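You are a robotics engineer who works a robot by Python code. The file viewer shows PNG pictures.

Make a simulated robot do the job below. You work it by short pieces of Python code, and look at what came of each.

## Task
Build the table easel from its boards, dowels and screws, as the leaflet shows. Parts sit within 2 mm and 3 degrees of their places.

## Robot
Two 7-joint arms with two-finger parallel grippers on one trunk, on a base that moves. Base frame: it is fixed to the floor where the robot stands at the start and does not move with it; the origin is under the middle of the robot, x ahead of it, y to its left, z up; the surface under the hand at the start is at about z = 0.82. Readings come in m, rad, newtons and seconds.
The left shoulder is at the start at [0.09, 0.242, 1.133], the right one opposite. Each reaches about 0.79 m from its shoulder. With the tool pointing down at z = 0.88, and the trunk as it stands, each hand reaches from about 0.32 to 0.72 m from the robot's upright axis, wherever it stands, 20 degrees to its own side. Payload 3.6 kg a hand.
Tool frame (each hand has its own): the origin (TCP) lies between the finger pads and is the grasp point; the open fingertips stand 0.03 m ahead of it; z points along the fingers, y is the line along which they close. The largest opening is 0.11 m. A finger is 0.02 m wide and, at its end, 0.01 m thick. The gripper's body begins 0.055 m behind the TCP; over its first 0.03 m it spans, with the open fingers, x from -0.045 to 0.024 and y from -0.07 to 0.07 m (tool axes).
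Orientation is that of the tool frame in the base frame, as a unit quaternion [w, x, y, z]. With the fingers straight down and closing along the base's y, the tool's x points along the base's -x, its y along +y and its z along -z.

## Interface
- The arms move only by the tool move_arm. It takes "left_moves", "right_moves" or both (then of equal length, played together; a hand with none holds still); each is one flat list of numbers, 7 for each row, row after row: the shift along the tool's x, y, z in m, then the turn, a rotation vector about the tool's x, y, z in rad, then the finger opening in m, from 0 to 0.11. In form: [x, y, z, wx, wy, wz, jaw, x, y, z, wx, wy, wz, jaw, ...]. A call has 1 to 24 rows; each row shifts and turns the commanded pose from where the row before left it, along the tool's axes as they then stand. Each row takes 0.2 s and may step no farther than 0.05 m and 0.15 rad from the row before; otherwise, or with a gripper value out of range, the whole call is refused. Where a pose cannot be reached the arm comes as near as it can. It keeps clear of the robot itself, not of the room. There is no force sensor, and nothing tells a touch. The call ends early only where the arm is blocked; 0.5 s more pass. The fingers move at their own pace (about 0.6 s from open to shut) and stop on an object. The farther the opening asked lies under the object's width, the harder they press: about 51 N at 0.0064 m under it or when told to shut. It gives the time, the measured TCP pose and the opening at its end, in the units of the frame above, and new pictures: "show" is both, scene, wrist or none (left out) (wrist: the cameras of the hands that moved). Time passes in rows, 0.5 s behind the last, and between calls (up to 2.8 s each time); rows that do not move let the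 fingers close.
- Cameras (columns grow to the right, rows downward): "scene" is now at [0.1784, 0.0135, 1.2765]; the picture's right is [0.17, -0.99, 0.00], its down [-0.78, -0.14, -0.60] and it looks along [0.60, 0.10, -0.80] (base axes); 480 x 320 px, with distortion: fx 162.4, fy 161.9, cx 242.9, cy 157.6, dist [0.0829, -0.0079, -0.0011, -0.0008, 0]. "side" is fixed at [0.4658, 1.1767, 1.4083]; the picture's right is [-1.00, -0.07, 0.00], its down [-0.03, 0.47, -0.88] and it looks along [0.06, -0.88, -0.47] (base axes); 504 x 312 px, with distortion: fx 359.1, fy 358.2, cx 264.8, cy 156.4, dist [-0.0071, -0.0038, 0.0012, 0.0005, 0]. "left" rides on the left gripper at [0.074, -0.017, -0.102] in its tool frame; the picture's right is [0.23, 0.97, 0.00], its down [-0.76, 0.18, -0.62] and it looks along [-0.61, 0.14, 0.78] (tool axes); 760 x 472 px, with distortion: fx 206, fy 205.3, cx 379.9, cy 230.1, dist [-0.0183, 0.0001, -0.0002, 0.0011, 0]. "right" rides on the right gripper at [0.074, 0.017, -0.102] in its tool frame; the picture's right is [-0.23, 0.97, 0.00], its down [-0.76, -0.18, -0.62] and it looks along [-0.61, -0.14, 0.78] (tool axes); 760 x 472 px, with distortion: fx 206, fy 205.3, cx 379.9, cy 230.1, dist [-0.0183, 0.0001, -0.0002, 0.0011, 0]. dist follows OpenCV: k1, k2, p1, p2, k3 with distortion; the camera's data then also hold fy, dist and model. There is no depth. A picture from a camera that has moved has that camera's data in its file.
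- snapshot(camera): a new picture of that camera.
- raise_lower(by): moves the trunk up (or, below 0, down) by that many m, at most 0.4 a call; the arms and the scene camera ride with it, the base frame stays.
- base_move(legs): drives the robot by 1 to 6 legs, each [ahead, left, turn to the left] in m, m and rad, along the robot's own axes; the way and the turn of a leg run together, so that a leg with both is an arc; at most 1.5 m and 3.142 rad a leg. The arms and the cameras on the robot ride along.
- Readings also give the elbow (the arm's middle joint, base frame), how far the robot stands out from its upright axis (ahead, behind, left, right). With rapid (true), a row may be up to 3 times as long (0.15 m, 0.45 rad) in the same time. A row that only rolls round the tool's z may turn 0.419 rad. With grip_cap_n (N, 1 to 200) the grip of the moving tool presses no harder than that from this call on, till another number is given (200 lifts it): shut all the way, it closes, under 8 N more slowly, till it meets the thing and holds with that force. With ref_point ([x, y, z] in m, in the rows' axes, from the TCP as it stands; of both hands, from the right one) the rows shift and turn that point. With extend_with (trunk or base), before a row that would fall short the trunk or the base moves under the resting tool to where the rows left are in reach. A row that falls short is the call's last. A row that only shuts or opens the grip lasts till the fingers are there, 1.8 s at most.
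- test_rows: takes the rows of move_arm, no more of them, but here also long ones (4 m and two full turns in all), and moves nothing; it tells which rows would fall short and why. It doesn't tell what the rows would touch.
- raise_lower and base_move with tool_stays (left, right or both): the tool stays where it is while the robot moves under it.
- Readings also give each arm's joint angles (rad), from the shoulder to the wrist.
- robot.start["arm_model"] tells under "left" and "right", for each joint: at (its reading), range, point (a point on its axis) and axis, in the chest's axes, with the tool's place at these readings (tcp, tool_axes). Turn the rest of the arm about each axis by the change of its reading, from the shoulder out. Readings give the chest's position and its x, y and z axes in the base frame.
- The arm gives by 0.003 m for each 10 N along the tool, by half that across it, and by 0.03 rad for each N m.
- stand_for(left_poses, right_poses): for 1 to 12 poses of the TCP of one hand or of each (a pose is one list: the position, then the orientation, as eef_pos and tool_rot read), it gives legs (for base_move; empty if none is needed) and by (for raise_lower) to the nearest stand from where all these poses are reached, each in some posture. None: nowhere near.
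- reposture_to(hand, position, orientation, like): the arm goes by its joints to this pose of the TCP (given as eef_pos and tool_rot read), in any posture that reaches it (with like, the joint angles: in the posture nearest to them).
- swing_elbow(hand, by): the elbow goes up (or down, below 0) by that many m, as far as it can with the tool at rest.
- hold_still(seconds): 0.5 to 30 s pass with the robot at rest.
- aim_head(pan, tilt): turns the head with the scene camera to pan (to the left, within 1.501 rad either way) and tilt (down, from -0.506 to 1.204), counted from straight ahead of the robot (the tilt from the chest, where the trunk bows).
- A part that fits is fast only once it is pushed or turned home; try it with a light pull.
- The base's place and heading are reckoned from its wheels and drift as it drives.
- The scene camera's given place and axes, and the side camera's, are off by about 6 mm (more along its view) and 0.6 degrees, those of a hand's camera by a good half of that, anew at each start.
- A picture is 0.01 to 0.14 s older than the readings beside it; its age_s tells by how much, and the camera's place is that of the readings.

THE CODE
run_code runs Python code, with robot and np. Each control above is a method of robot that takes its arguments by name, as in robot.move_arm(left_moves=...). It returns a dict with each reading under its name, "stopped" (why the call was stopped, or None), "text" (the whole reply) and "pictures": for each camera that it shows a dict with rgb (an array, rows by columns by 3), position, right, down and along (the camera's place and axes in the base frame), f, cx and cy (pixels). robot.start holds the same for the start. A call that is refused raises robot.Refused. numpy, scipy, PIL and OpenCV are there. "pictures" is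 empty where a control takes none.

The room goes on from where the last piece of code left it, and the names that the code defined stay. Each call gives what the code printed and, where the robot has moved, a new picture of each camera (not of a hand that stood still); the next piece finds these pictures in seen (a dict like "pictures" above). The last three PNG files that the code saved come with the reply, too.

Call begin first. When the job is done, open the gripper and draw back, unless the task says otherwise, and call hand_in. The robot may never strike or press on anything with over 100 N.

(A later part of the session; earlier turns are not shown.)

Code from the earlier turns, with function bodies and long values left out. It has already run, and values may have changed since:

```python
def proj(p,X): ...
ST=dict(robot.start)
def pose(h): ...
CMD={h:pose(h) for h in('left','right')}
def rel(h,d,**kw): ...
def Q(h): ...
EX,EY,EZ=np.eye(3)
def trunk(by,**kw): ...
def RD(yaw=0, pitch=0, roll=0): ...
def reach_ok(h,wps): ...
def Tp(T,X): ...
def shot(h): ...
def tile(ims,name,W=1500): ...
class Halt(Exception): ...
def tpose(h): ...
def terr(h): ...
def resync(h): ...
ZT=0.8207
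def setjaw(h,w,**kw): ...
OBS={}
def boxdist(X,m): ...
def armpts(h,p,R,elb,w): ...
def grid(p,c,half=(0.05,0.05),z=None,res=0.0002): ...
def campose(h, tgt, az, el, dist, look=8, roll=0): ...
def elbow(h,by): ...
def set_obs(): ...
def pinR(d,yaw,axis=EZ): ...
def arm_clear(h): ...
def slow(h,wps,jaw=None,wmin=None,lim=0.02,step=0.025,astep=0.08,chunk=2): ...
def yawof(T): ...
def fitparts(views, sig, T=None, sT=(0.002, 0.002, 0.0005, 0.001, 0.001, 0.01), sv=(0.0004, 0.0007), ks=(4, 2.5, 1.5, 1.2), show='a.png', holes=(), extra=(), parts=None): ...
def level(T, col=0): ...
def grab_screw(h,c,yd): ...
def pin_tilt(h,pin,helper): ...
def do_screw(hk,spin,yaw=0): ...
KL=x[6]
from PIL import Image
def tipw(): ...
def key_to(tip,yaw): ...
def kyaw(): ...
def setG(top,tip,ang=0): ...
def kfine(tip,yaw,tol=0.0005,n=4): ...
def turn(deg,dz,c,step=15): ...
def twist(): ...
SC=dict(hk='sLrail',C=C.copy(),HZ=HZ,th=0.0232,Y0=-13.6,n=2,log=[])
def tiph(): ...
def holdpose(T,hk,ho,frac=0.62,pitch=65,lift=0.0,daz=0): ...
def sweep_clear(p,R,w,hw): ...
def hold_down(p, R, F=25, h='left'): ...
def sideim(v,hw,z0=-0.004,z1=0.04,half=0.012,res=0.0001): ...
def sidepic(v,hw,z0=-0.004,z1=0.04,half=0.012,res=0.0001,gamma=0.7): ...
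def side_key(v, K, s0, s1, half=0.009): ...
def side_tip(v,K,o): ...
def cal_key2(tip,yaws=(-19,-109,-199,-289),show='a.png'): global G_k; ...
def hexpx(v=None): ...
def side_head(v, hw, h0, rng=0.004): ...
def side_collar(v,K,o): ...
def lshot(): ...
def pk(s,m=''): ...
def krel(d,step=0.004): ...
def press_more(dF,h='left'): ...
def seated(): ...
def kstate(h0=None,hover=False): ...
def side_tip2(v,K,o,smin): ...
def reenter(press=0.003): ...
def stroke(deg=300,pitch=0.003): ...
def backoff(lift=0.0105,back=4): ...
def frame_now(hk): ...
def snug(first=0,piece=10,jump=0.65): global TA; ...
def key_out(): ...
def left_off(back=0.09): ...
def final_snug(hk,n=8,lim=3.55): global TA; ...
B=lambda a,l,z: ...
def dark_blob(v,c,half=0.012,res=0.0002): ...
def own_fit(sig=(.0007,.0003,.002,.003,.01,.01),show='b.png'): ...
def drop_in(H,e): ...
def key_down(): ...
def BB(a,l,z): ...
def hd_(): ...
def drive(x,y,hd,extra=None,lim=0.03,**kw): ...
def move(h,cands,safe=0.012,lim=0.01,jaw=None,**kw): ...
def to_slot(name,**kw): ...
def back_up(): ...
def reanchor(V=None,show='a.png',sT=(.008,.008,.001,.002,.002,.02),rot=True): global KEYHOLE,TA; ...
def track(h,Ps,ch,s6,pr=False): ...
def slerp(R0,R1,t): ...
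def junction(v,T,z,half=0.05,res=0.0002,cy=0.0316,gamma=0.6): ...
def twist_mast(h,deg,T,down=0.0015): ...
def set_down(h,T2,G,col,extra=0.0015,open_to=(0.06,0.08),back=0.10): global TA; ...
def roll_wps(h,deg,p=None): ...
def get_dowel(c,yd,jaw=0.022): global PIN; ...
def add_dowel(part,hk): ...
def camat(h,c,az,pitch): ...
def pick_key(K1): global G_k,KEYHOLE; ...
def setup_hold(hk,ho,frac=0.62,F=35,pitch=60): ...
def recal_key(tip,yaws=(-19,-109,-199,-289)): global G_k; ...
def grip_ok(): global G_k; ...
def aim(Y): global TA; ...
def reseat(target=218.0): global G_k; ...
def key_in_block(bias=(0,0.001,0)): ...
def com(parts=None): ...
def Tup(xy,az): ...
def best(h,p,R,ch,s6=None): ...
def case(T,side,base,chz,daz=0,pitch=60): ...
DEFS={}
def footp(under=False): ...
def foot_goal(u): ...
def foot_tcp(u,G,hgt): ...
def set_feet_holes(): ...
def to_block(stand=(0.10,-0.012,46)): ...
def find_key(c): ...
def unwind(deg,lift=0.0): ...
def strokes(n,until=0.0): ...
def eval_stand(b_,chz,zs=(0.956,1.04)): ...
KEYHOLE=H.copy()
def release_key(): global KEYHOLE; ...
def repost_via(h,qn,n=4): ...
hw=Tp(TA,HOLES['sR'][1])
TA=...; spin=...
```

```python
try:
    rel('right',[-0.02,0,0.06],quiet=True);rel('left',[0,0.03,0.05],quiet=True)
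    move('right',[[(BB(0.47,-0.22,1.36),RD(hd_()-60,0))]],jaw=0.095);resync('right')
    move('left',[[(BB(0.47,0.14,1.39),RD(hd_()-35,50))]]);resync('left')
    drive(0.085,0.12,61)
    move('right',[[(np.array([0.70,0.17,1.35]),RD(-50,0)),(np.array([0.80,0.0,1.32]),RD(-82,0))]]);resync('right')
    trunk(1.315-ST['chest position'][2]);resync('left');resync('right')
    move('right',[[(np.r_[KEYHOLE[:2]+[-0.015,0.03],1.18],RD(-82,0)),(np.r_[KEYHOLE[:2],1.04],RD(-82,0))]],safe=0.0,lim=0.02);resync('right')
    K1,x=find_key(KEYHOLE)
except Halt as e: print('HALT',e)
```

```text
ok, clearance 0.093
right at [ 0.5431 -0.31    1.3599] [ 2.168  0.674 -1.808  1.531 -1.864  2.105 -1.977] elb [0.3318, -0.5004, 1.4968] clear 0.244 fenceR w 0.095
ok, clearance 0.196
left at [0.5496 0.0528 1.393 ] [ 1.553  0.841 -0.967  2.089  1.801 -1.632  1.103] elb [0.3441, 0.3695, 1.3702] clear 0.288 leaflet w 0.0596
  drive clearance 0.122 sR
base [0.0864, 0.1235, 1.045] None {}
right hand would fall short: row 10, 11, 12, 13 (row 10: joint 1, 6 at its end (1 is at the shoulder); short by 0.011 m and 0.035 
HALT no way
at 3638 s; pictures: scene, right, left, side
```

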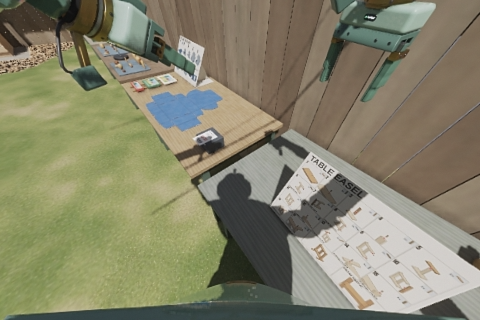

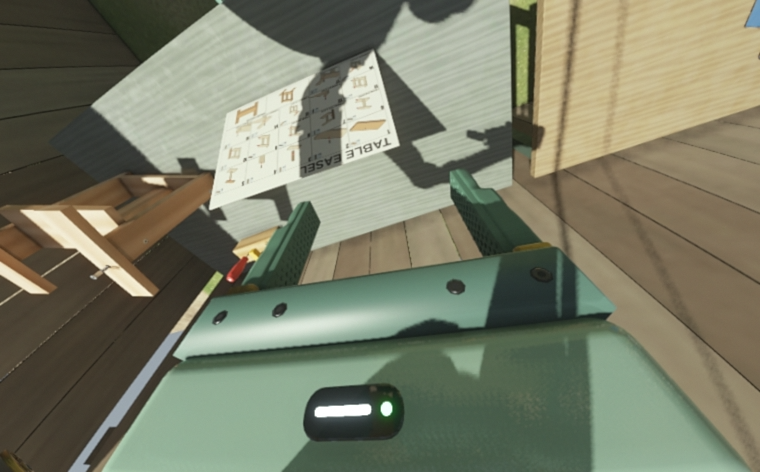

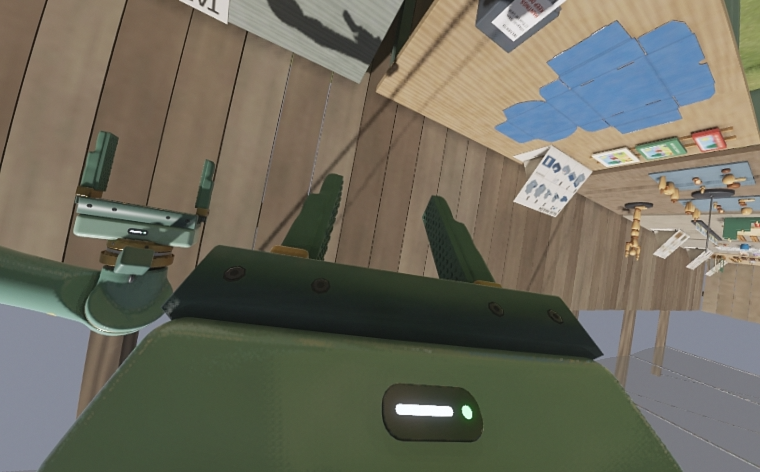

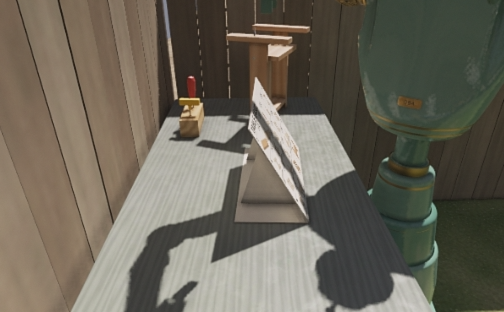

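```python
try:
    move('right',[[(np.array([0.60,0.32,z_+0.04]),RD(-20,0)),(np.array([0.72,0.17,z_]),RD(-55,0)),(np.array([0.82,0.0,z_-0.02]),RD(-82,0))] for z_ in(1.24,1.21,1.27)]);resync('right')
    trunk(1.315-ST['chest position'][2]);resync('left');resync('right');print(Q('right'),tpose('right')[0],arm_clear('right'))
    move('right',[[(np.r_[KEYHOLE[:2]+[-0.01,0.02],1.12],RD(-82,0)),(np.r_[KEYHOLE[:2],1.04],RD(-82,0))]],safe=0.0,lim=0.02);resync('right')
    K1,x=find_key(KEYHOLE)
except Halt as e: print('HALT',e)
```

```text
ok, clearance 0.133
right at [ 0.8183 -0.0003  1.2177] [ 2.1    1.738 -1.784  1.332 -2.546  2.285 -1.909] elb [0.5731, -0.1424, 1.3443] clear 0.086 sR w 0.095
chest [0.0971, 0.1383, 1.3176] [-0.428, 0.335] None {}
[ 0.833  1.833 -0.881  1.337 -1.957  1.852 -1.682] [0.8201 0.001  1.1762] (0.11411781190887785, 'sR')
ok, clearance 0.055
right at [ 0.8682 -0.0959  1.0382] [ 0.796  1.637 -1.292  0.812 -1.548  1.442 -1.974] elb [0.5953, -0.1129, 1.3182] clear 0.069 sR w 0.095
[[140, 141, 18724], [24, 26, 464], [13, 65, 552]]
 fit: pts [(103, 114)] med px 0.50
[  0.3   0.4   0.1   2.5  -2.9 -14.8] [ 0.8661 -0.0996  0.9554] 7.15369816482663
at 3646 s; pictures: scene, right, left, side, a.png
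```

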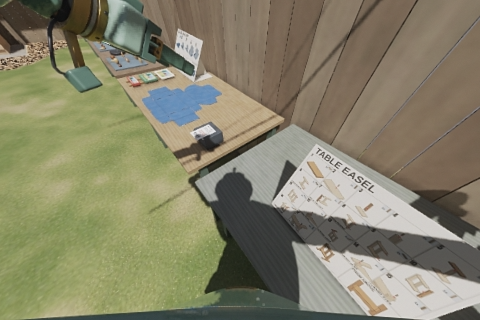

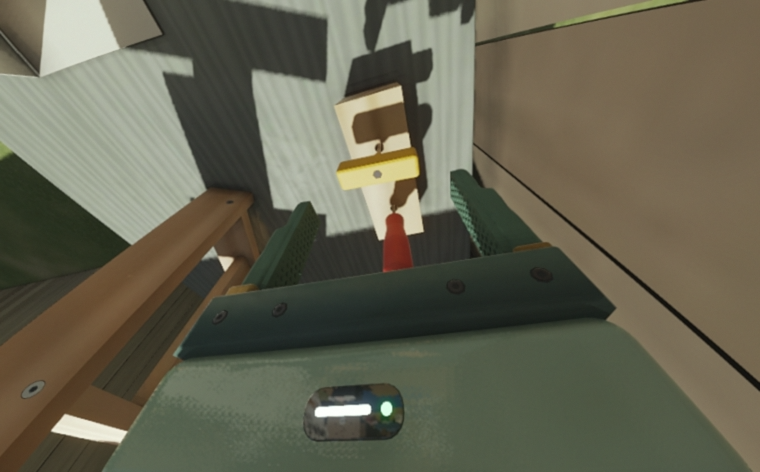

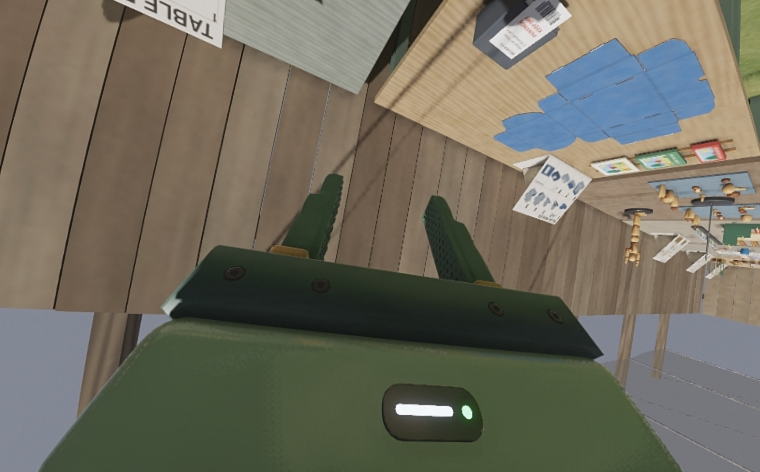

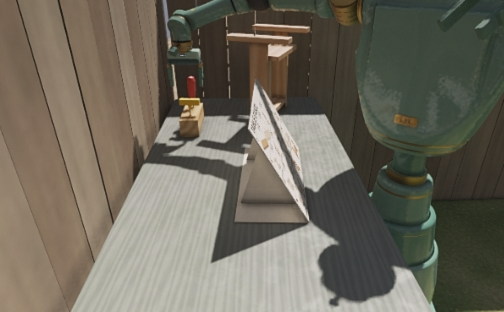

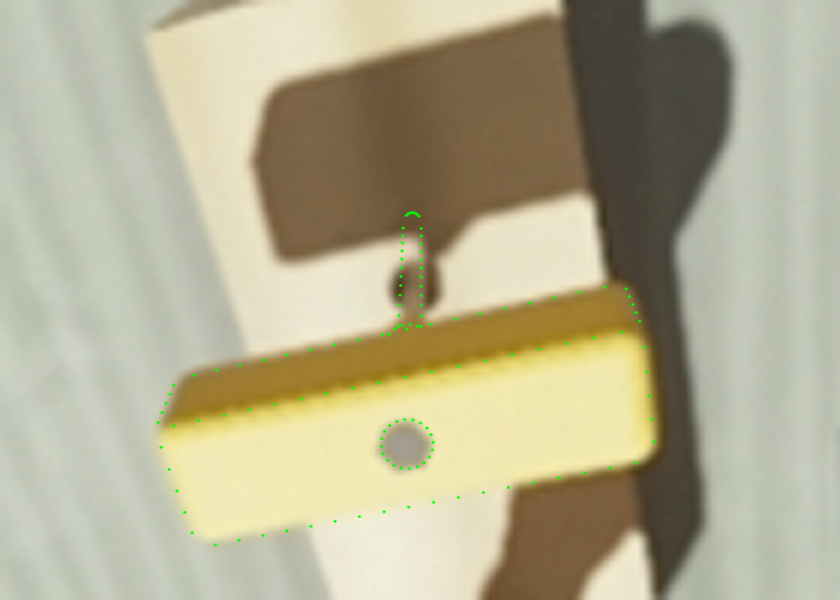

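```python
try:
    R=RD(yawof(K1)-90,0);print(reach_ok('right',[(K1[:3,3]+[0,0,0.001],R)]))
    slow('right',[(K1[:3,3]+[0,0,0.04],R)],lim=0.003);cl=min((boxdist(armpts('right',*pose('right'),np.array(ST['right_elbow']),0.095)[0],m)-armpts('right',*pose('right'),np.array(ST['right_elbow']),0.095)[1]).min() for m in OBS['asm']+OBS['sR']);print(cl)
    if cl>0.05:
        pick_key(K1);print(hexpx(),arm_clear('right'),Q('right'))
except Halt as e: print('HALT',e)
```

```text
(True, 'every row is in reach')
right at [ 0.8678 -0.0993  0.9956] [ 0.737  1.555 -1.361  0.723 -1.408  1.337 -1.988] elb [0.6025, -0.0972, 1.2914] clear 0.057 sR w 0.095
0.05725073968952016
  near {'tools': (0.006, 'hand', [0.87, -0.1, 0.99])}
right fine err [-0.6  0.   0.8] 0.34 deg iters 0
 fit: pts [(101, 117)] med px 0.42
[ 0.2 -0.8  0.1  2.4 -3.6 -1. ] 7.096097258120591
width 0.0756 (array([-2. ,  0.9,  0.9]), array([ 0.12, -0.01,  0.15]))
  key fit [ -0.    1.    0.5 -11.8  -5.2   9.4] tip [ -0.6   2.3 129.7] top [0.1 0.8 1.5] hex [378.9062 223.4062]
0.0756
[378.9403 223.5373] (0.08059277313866318, 'sR') [ 0.756  1.705 -1.203  0.885 -1.597  1.499 -1.948]
at 3654 s; pictures: scene, right, side, b.png
```

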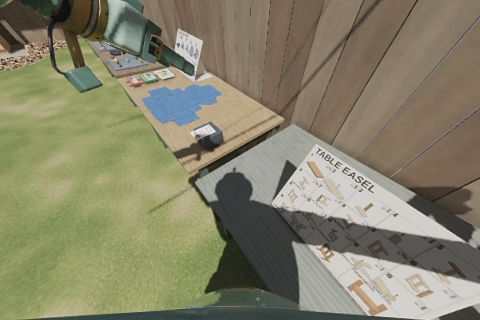

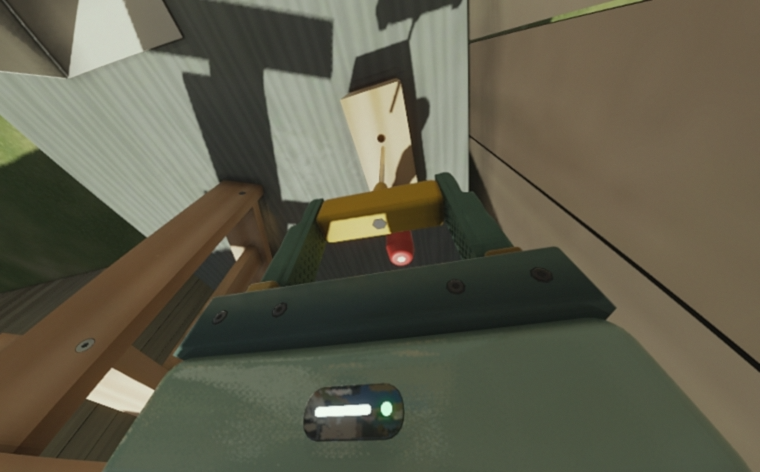

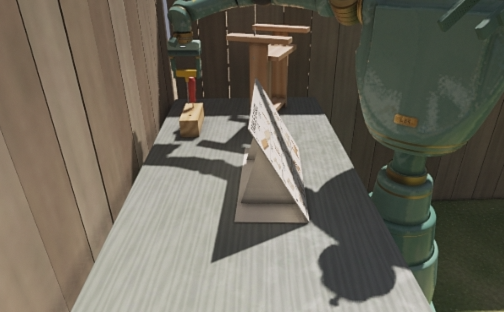

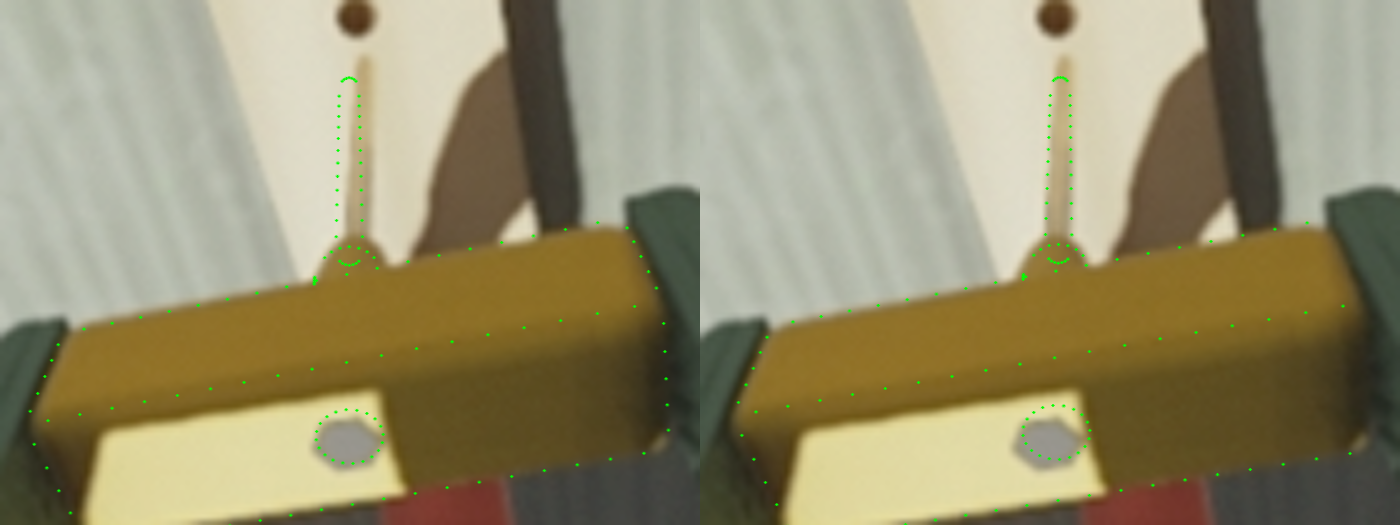

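```python
G_k=setG([-0.001,0,0.0015],[0.0042,0.0039,0.1295],0);G_k=own_fit(sig=(.0007,.0004,.001,.005,.005,.01),show='c.png')
def square_key():
    global G_k
    lag=terr('right')[0]/1000;R=CMD['right'][1];tp=Tp(G_k,[0,0,-KL]);d=R@np.array([tp[0]-G_k[0,3],tp[1],0]);print('  shift',(d*1000).round(1))
    setjaw('right',0.0,grip_cap_n=2);krel(d,0.002);setjaw('right',0.0,grip_cap_n=200);top=G_k[:3,3]*[1,0,1];G_k=setG(top,top+[0,0,KL],0);print(ST['right_width'],terr('right'))
try:
    resync('right');t=tipw();tg=np.r_[KEYHOLE[:2]+[-0.002,0.022],0.8878]
    krel(np.r_[(tg-t)[:2],0],0.01);krel([0,0,tg[2]+0.003-t[2]],0.012);b=terr('right')[0][2]
    for i in range(6):
        krel([0,0,-0.0015]);lag=terr('right')[0][2]-b;print(round(lag,1),tipw()[2].round(4))
        if lag>2.0: break
    square_key();krel([0,0,0.012],0.004);krel([0,0,0.03],0.02)
    G_k=own_fit(sig=(.001,.0004,.001,.005,.008,.01));print(ST['right_width'])
except Halt as e: print('HALT',e)
```

```text
key fit [ 0.1 -0.   0.6 -1.3 -7.3 -0.5] tip [  3.4   4.  130.1] top [-0.8 -0.   2.1] hex [378.9062 223.4062]
1.5 0.8908
2.9 0.8908
  shift [ 3.5  4.7 -0. ]
0.0754 (array([-0.8, -2. ,  1.3]), array([ 0.03, -0.03, -0.21]))
  key fit [ 0.4  0.  -1.4 -0.6 -2.2 -7.8] tip [ -0.7   0.1 128.8] top [-0.4  0.   0.6] hex [379.525 224.525]
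0.0753
at 3661 s; pictures: scene, right, side, c.png, b.png
```

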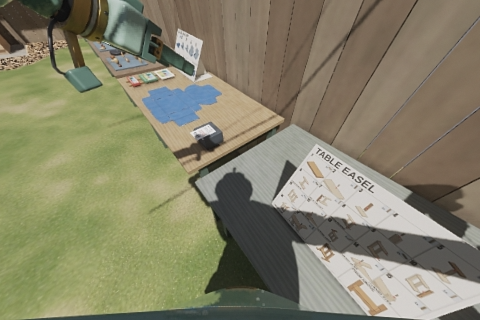

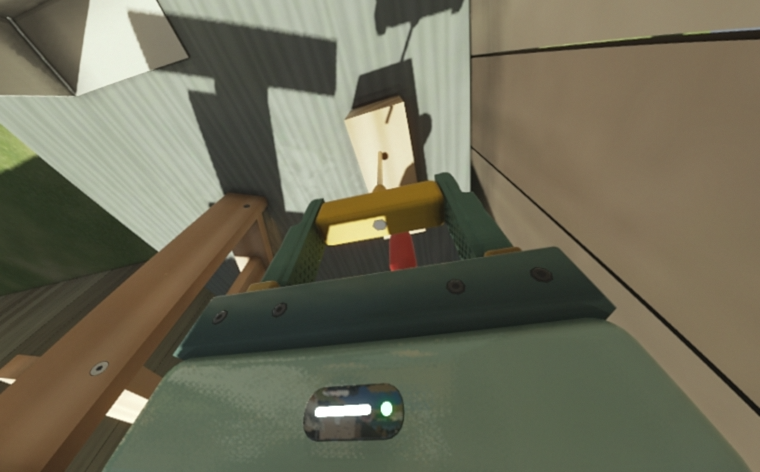

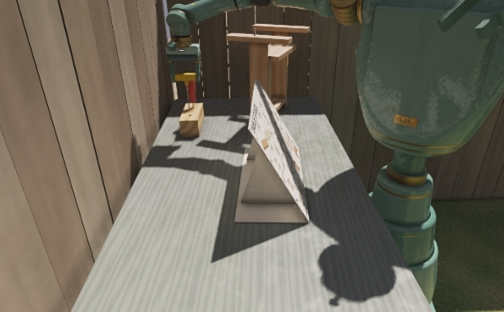

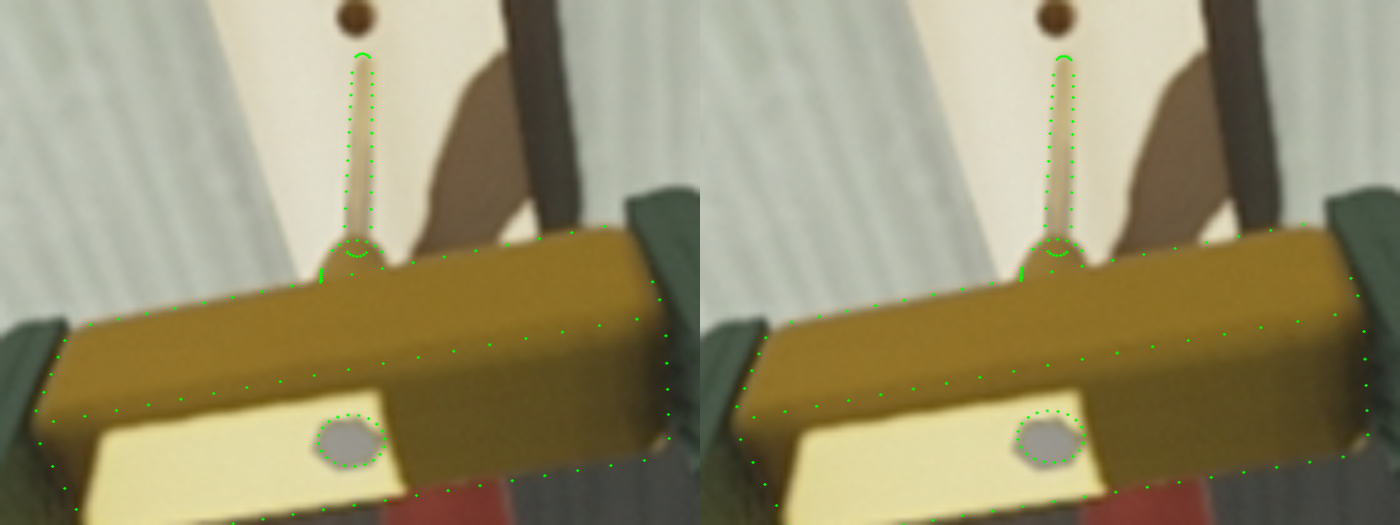

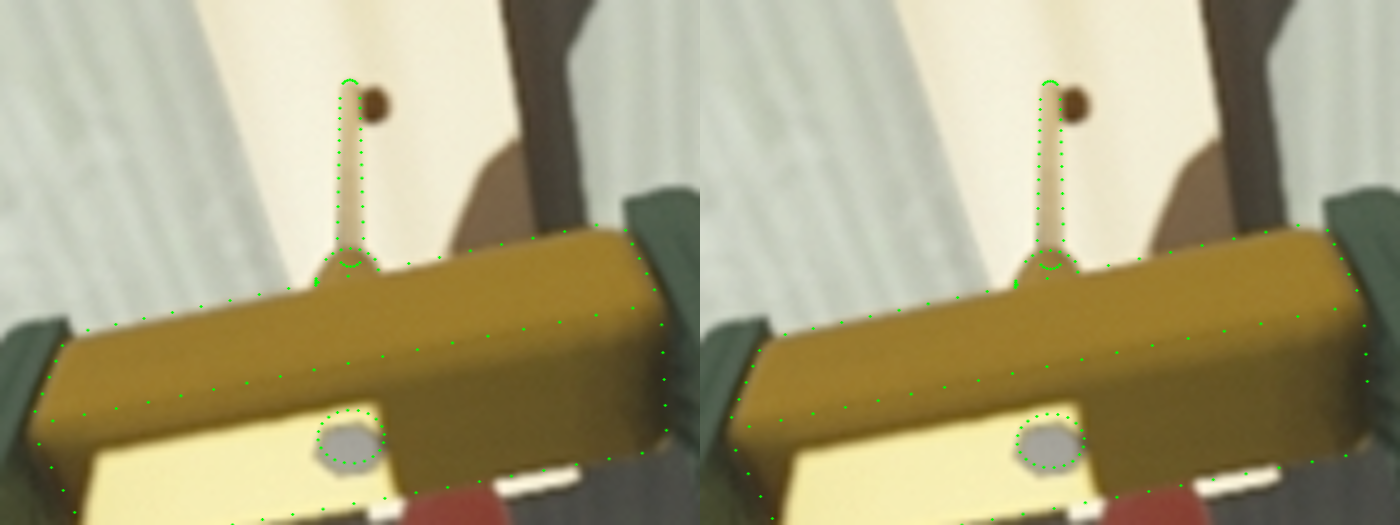

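```python
try:
    SC['hex']=hexpx();trunk(0.20);resync('left');resync('right');print(Q('right'),tipw())
    move('right',[[(np.array([0.80,0.05,1.28]),RD(-70,0)),(np.array([0.72,0.2,1.33]),RD(-55,0))]]);resync('right')
    move('right',[[key_to(BB(0.47,-0.2,1.30),-40)]]);resync('right');grip_ok()
except Halt as e: print('HALT',e)
for b_ in((0.125,-0.29,6),(0.13,-0.30,8),(0.13,-0.31,6),(0.125,-0.28,3)): print(b_,case(TA,1,b_,1.47,0,56))
```

```text
chest [0.0874, 0.1221, 1.5139] [-0.628, 0.135] None {}
[ 0.323  1.648 -0.791  0.871 -1.639  1.506 -1.881] [ 0.8637 -0.0799  1.1274]
ok, clearance 0.149
right at [0.718  0.2    1.3331] [ 0.702  1.304 -0.482  1.66  -2.595  2.29  -1.756] elb [0.604, -0.059, 1.4585] clear 0.217 sR w 0.0753
ok, clearance 0.173
right at [0.4964 0.4301 1.4291] [ 1.585  0.646 -1.286  1.592 -2.445  2.368 -1.335] elb [0.5838, 0.1665, 1.5378] clear 0.353 asm w 0.0753
  KEY SLID 4.3 mm [379.3247 221.0649]
(0.125, -0.29, 6) ('mL 0.24 mR 0.27 reachL 0.451 reachR 0.569 gap 0.075', array([ 0.9, -0.2, -1.5,  1.6,  0.5, -1.8,  1.9]), array([ 1.7, -0.1, -1.5,  0.9, -2.2,  2. ,  0.1]))
(0.13, -0.3, 8) ('mL 0.25 mR 0.31 reachL 0.445 reachR 0.564 gap 0.080', array([ 0.9, -0.2, -1.5,  1.7,  0.5, -1.8,  1.9]), array([ 1.7, -0.1, -1.5,  0.9, -2.2,  2. ,  0.1]))
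(0.13, -0.31, 6) ('mL 0.30 mR 0.20 reachL 0.433 reachR 0.578 gap 0.084', array([ 0.9, -0.1, -1.5,  1.7,  0.5, -1.9,  1.9]), array([ 1.7, -0.2, -1.6,  0.8, -2. ,  1.9,  0.1]))
(0.125, -0.28, 3) ('mL 0.25 mR 0.22 reachL 0.451 reachR 0.575 gap 0.069', array([ 0.9, -0.2, -1.5,  1.6,  0.5, -1.9,  1.9]), array([ 1.6, -0.2, -1.5,  0.8, -2.2,  2. ,  0. ]))
at 3672 s; pictures: scene, right, left, side
```

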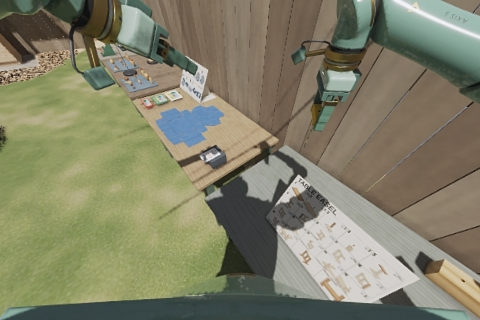

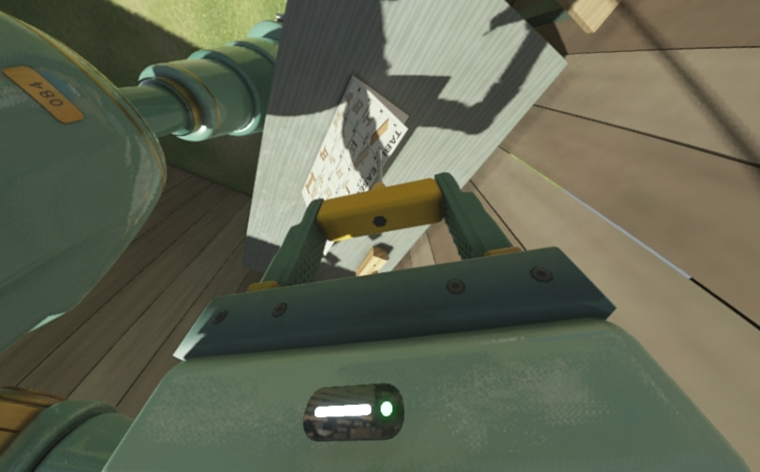

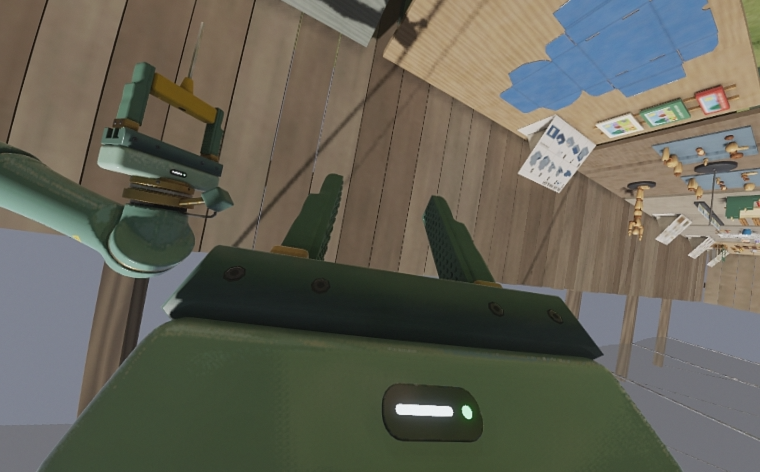

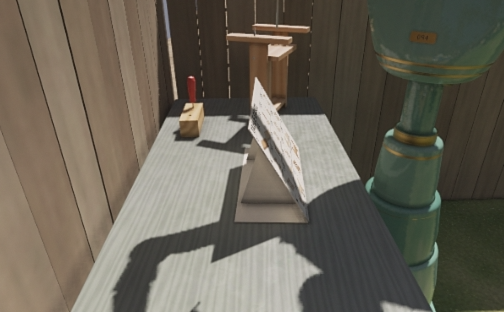

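```python
print(robot.start.get('stands out'),ST['stands out'])
try:
    drive(0.05,0.0,60,extra=tipw()[None]);drive(0.03,-0.12,0,extra=tipw()[None]);grip_ok()
    v=shot('scene');Image.fromarray(np.asarray(v['rgb'])[130:320,200:480]).resize((1120,760),Image.BICUBIC).save('a.png')
    vr=shot('right');Image.fromarray(grid(vr,(0.25,-0.35),half=(0.45,0.45),z=0.1,res=0.001)).save('b.png')
except Halt as e: print('HALT',e)
```

```text
[0.432, 0.27, 0.586, 0.398] [0.531, 0.327, 0.535, 0.481]
  drive clearance 0.209 leaflet
base [0.0499, -0.0033, 1.046] None {}
  drive clearance 0.115 asm
base [0.033, -0.1221, -0.018] None {}
at 3678 s; pictures: scene, right, left, side, a.png, b.png
```

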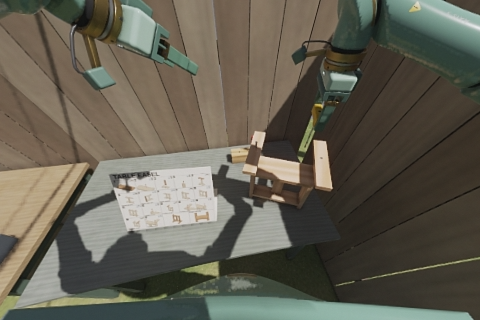

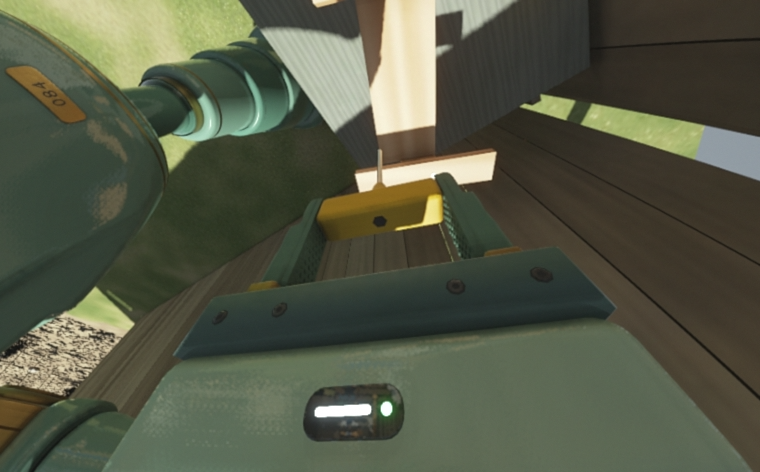

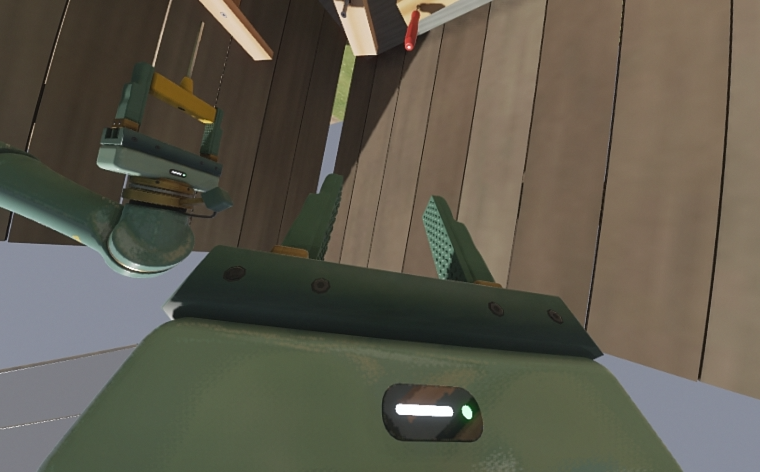

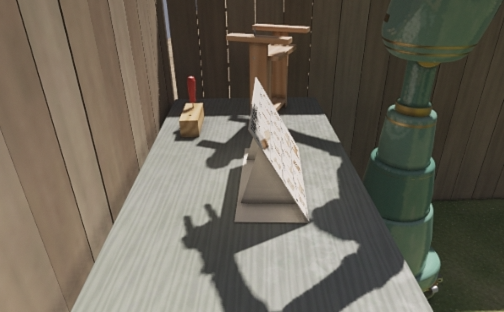

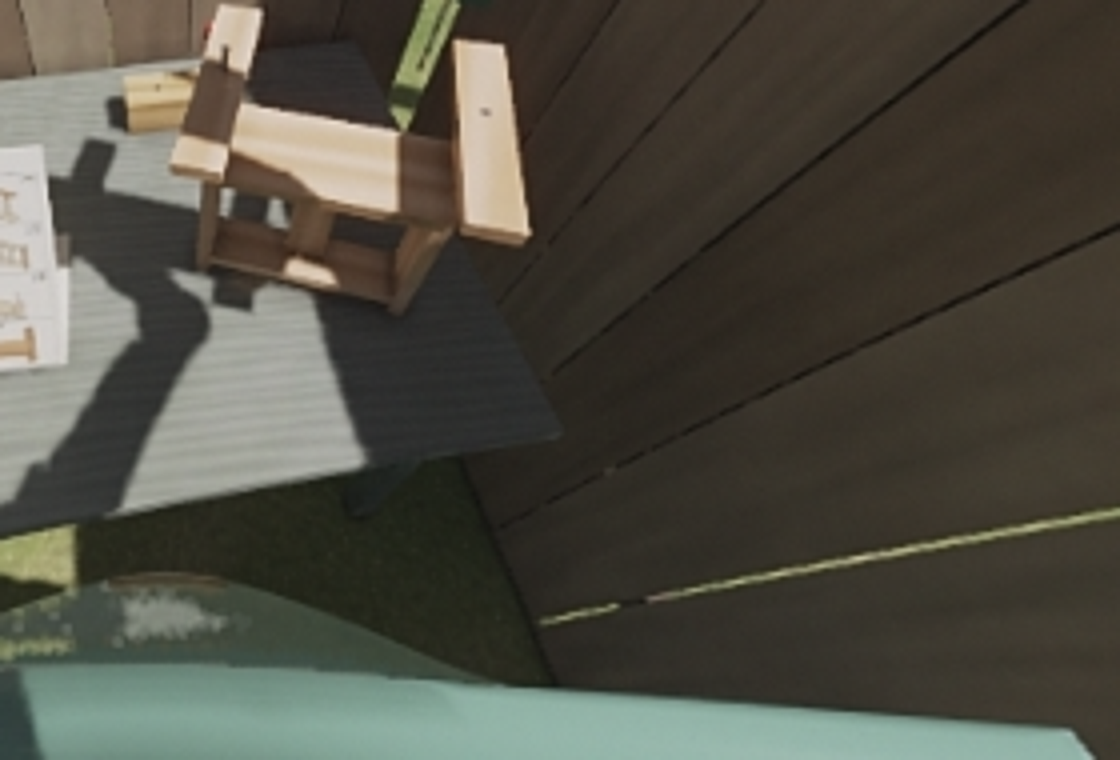

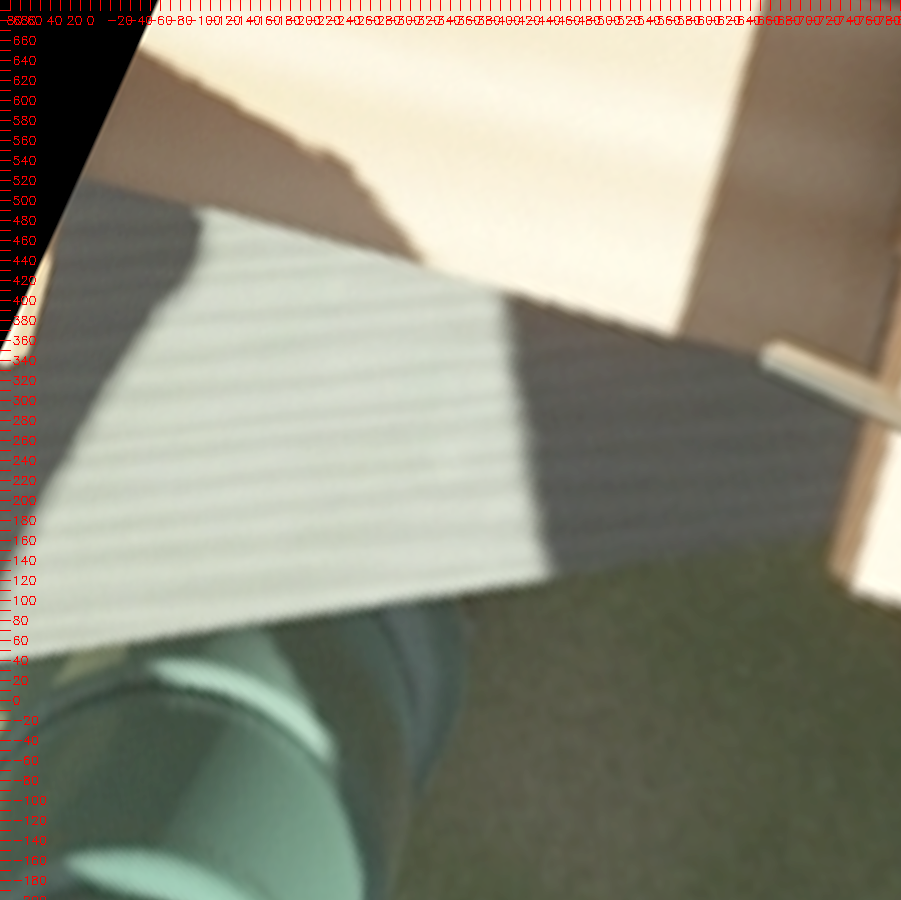

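```python
import inspect
print({k:ST[k] for k in ST if 'robot' in k or 'chest' in k or 'stand' in k})
print(pose('left'),pose('right'))
vs=shot('scene');vd=shot('side')
Image.fromarray(vs['rgb']).resize((960,640),Image.LANCZOS).save('a.png');Image.fromarray(vd['rgb']).resize((1008,624),Image.LANCZOS).save('b.png')
```

```text
{'robot x, y, heading': [0.033, -0.1221, -0.018], 'stands out': [0.531, 0.31, 0.535, 0.481], 'chest position': [0.0328, -0.1264, 1.5242], 'chest axes': [[0.9998, -0.0189, -0.0042], [0.0189, 0.9998, 0.0003], [0.0041, -0.0004, 1.0]]}
(array([0.5035, 0.0084, 1.5465]), array([[-0.5213,  0.5881,  0.6183],
       [ 0.3779,  0.8088, -0.4507],
       [-0.7651, -0.0013, -0.6439]])) (array([ 0.4997, -0.3342,  1.4295]), array([[ 0.1929,  0.9812, -0.0041],
       [ 0.9812, -0.1929,  0.0018],
       [ 0.001 , -0.0044, -1.    ]]))
at 3678 s; pictures: a.png, b.png
```

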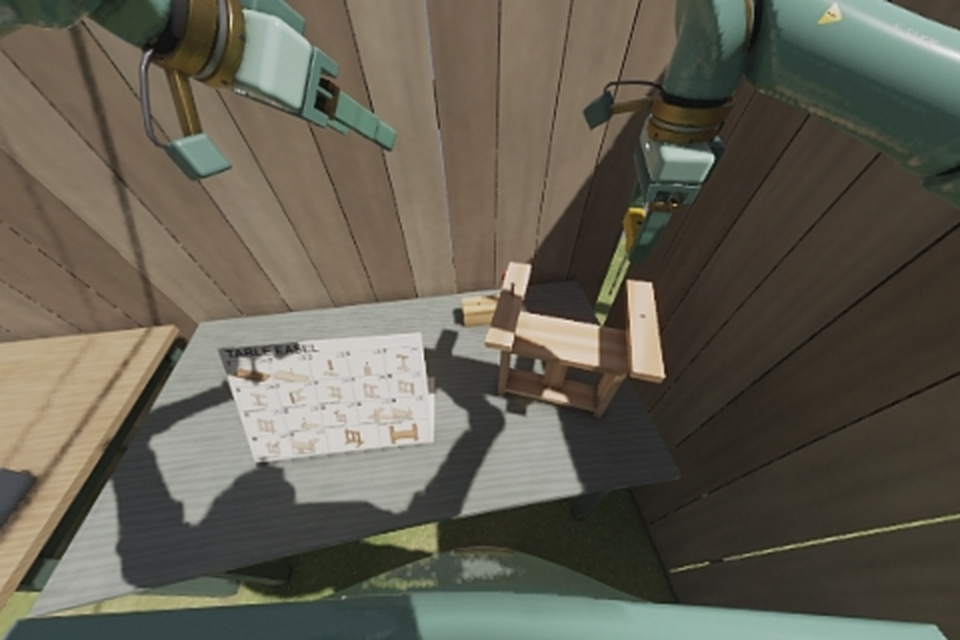

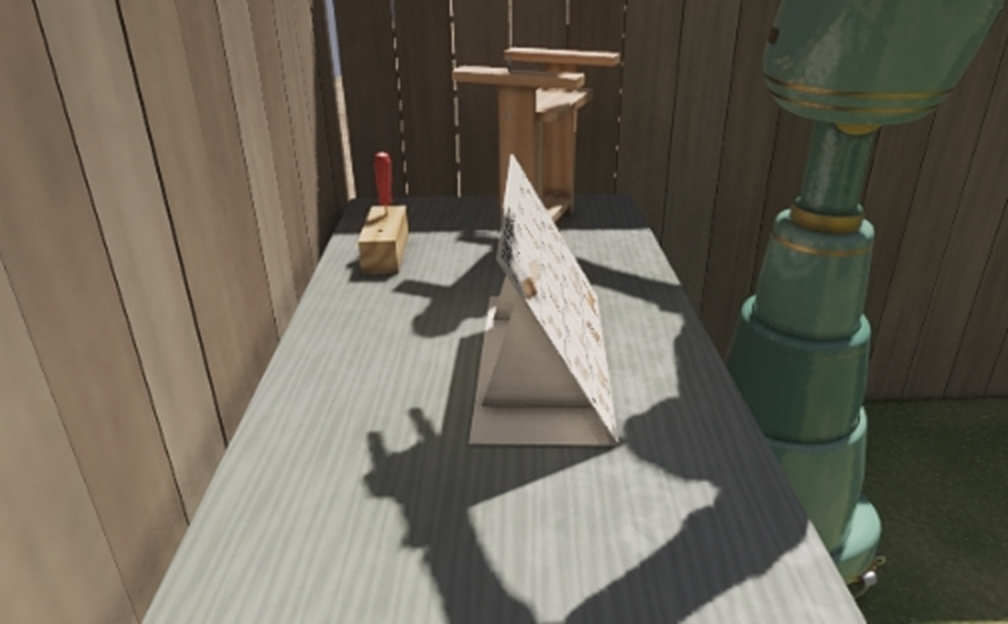

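```python
import cv2
def backp(v,px,z):
    print([k for k in v if k!='rgb']) if False else None
    # numeric back-projection with proj
    from scipy.optimize import least_squares
    r=least_squares(lambda x:(proj(v,np.array([[x[0],x[1],z]]))[0]-np.array(px)),[0.4,-0.3]);return r.x
print('leg foot',backp(vs,(290,257),0),'table corner',backp(vs,(340,238),ZT),'table edge',backp(vs,(200,266),ZT),'fence floor',backp(vs,(336,286),0))
print({k:[(m[0],np.round(m[1][:3,3],3) if hasattr(m[1],'shape') and m[1].shape==(4,4) else None,np.round(m[2],3)) for m in OBS[k]] for k in OBS if 'table' in k or 'fence' in k})
for st in [(0.13,-0.30,8),(0.11,-0.27,4),(0.12,-0.25,0),(0.12,-0.27,8),(0.12,-0.24,5)]:
    print(st,case(TA,1,st,1.47,0,56))
im=Image.fromarray(vs['rgb']).crop((140,200,400,320)).resize((1040,480),Image.LANCZOS);im=Image.fromarray((255*(np.array(im)/255)**0.55).astype('uint8'));im.save('a.png')
```

```text
leg foot [-0.4811 -0.253 ] table corner [-0.2749 -0.2086] table edge [-0.0662 -0.0955] fence floor [-0.624  -0.3798]
{'table': [('box', array([0.6  , 0.105, 0.801]), array([0.66, 1.29, 0.04]))], 'fenceR': [('box', array([ 0.229, -0.871,  1.   ]), array([3. , 0.1, 2. ]))], 'table2': [('box', array([0.451, 1.3  , 0.821]), array([0.7 , 1.  , 0.12]))], 'fenceB': [('box', array([1.105, 0.105, 1.2  ]), array([0.1, 3. , 2. ]))]}
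(0.13, -0.3, 8) ('mL 0.25 mR 0.31 reachL 0.445 reachR 0.564 gap 0.080', array([ 0.9, -0.2, -1.5,  1.7,  0.5, -1.8,  1.9]), array([ 1.7, -0.1, -1.5,  0.9, -2.2,  2. ,  0.1]))
(0.11, -0.27, 4) ('mL 0.20 mR 0.25 reachL 0.469 reachR 0.577 gap 0.069', array([ 1. , -0.2, -1.6,  1.6,  0.6, -1.8,  2. ]), array([ 1.6, -0.2, -1.5,  0.8, -2.2,  2. , -0. ]))
(0.12, -0.25, 0) ('mL 0.19 mR 0.23 reachL 0.471 reachR 0.573 gap 0.066', array([ 1. , -0.2, -1.6,  1.5,  0.6, -1.9,  2.1]), array([ 1.6, -0.2, -1.5,  0.8, -2.2,  2. , -0. ]))
(0.12, -0.27, 8) ('mL 0.15 mR 0.40 reachL 0.473 reachR 0.554 gap 0.079', array([ 1. , -0.3, -1.6,  1.5,  0.6, -1.8,  1.9]), array([ 1.7,  0. , -1.6,  1. , -2.1,  2. ,  0.2]))
(0.12, -0.24, 5) ('mL 0.09 mR 0.42 reachL 0.490 reachR 0.549 gap 0.076', array([ 1. , -0.3, -1.6,  1.4,  0.6, -1.8,  1.9]), array([ 1.7,  0. , -1.6,  1. , -2.1,  2. ,  0.1]))
at 3678 s; pictures: a.png
```

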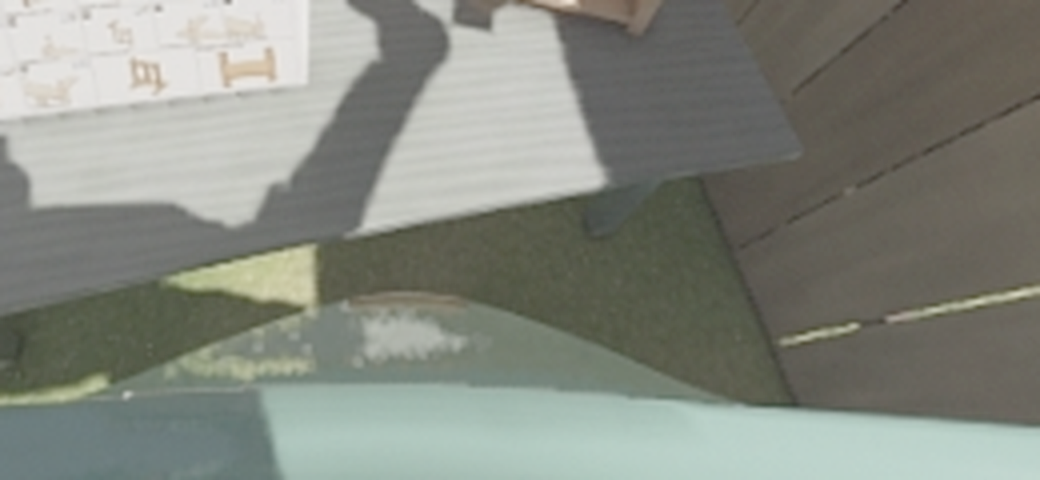

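```python
print({k:vs[k] for k in vs if k!='rgb'})
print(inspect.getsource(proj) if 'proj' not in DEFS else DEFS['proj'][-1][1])
def backp(v,px,z):
    K=np.array([[v['f'],0,v['cx']],[0,v.get('fy',v['f']),v['cy']],[0,0,1]]);u=cv2.undistortPoints(np.array([[px]],float),K,np.array(v['dist']))[0,0]
    d=np.array(v['along'])+u[0]*np.array(v['right'])+u[1]*np.array(v['down']);p=np.array(v['position']);return (p+d*(z-p[2])/d[2]).round(3)
print('leg foot',backp(vs,(290,257),0),'table corner',backp(vs,(340,238),ZT),'table edge',backp(vs,(200,266),ZT),'fence floor',backp(vs,(336,286),0))
```

```text
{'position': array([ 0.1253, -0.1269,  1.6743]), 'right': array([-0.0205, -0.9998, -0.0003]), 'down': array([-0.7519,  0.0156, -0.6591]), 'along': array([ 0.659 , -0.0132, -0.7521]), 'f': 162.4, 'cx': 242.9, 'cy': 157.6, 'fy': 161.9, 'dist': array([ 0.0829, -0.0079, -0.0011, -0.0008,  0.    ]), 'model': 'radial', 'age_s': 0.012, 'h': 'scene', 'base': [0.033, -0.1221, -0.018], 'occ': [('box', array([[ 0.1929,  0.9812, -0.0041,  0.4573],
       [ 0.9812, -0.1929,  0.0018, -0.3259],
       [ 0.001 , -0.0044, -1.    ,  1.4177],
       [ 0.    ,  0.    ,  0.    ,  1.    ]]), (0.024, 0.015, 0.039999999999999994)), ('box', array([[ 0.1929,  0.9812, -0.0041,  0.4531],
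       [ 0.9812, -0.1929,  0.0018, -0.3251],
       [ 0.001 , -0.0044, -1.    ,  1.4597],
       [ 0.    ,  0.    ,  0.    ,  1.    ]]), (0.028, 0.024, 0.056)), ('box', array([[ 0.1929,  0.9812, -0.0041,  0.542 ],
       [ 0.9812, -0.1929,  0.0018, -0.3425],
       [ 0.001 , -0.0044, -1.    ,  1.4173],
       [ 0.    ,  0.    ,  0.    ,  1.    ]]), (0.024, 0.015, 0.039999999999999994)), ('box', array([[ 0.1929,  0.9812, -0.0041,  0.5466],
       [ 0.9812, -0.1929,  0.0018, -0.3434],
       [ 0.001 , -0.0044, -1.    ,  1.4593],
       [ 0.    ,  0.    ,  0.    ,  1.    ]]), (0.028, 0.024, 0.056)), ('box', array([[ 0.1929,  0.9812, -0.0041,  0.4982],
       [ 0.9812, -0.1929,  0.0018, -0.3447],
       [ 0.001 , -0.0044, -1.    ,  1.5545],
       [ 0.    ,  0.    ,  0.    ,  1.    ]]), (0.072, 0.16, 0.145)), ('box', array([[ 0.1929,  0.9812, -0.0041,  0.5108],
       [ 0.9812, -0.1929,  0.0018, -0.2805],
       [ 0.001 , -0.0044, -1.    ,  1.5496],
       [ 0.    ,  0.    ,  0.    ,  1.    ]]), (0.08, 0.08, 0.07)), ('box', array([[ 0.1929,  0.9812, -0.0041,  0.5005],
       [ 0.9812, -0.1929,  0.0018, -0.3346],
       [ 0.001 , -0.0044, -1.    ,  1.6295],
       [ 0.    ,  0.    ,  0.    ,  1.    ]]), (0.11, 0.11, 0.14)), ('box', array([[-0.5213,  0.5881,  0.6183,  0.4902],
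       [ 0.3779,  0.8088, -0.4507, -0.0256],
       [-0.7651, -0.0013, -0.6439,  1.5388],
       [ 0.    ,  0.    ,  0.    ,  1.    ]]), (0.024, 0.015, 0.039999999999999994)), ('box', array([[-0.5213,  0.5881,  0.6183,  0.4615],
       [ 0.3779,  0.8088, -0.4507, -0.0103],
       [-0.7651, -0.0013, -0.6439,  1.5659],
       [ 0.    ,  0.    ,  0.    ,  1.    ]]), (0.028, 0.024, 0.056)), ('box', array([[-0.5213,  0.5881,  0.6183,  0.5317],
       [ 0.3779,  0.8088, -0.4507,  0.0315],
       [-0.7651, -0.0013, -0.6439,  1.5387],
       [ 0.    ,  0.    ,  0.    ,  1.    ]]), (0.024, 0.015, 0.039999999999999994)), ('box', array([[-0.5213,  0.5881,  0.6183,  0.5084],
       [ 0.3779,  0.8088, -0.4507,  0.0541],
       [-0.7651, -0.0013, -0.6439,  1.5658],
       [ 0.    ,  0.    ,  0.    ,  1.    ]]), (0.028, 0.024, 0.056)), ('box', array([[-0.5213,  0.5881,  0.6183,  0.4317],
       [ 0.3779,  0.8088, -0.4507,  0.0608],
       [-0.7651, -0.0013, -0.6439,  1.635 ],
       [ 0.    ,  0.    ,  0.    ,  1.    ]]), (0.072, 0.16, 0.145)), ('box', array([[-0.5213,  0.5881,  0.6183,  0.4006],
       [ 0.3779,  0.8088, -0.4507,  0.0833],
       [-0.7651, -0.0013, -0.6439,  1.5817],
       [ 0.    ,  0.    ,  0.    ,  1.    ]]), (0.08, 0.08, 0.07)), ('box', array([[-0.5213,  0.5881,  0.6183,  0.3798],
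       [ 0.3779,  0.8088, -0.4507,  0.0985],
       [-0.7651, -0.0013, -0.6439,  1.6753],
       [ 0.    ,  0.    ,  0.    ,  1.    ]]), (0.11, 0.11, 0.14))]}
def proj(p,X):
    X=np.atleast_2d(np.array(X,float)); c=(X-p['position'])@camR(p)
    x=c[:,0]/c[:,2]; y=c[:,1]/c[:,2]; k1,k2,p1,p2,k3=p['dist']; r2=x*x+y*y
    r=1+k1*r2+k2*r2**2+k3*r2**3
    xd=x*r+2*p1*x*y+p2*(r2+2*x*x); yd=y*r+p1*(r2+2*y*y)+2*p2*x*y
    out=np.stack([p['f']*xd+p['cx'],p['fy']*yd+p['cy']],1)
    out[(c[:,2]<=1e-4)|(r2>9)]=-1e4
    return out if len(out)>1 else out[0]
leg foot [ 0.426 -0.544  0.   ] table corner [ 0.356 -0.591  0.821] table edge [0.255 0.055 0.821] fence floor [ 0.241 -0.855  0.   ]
at 3678 s; pictures: none, as the robot has not moved
```

```python
print(ST['right_elbow'],ST['left_elbow'],tipw())
try:
    r=drive(0.125,-0.29,8)
    print(ST['robot x, y, heading'],r['stopped'],ST['right_elbow'],pose('left')[0],pose('right')[0])
except Halt as e: print('HALT',e)
```

```text
[0.3115, -0.5379, 1.5372] [0.2792, 0.3362, 1.5494] [ 0.4995 -0.3334  1.2962]
  drive clearance 0.030 fenceR
base [0.1266, -0.3036, 0.138] None {}
[0.1266, -0.3036, 0.138] None [0.4654, -0.6657, 1.5348] [ 0.5757 -0.0962  1.5461] [ 0.6227 -0.434   1.4296]
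at 3681 s; pictures: scene, right, left, side
```

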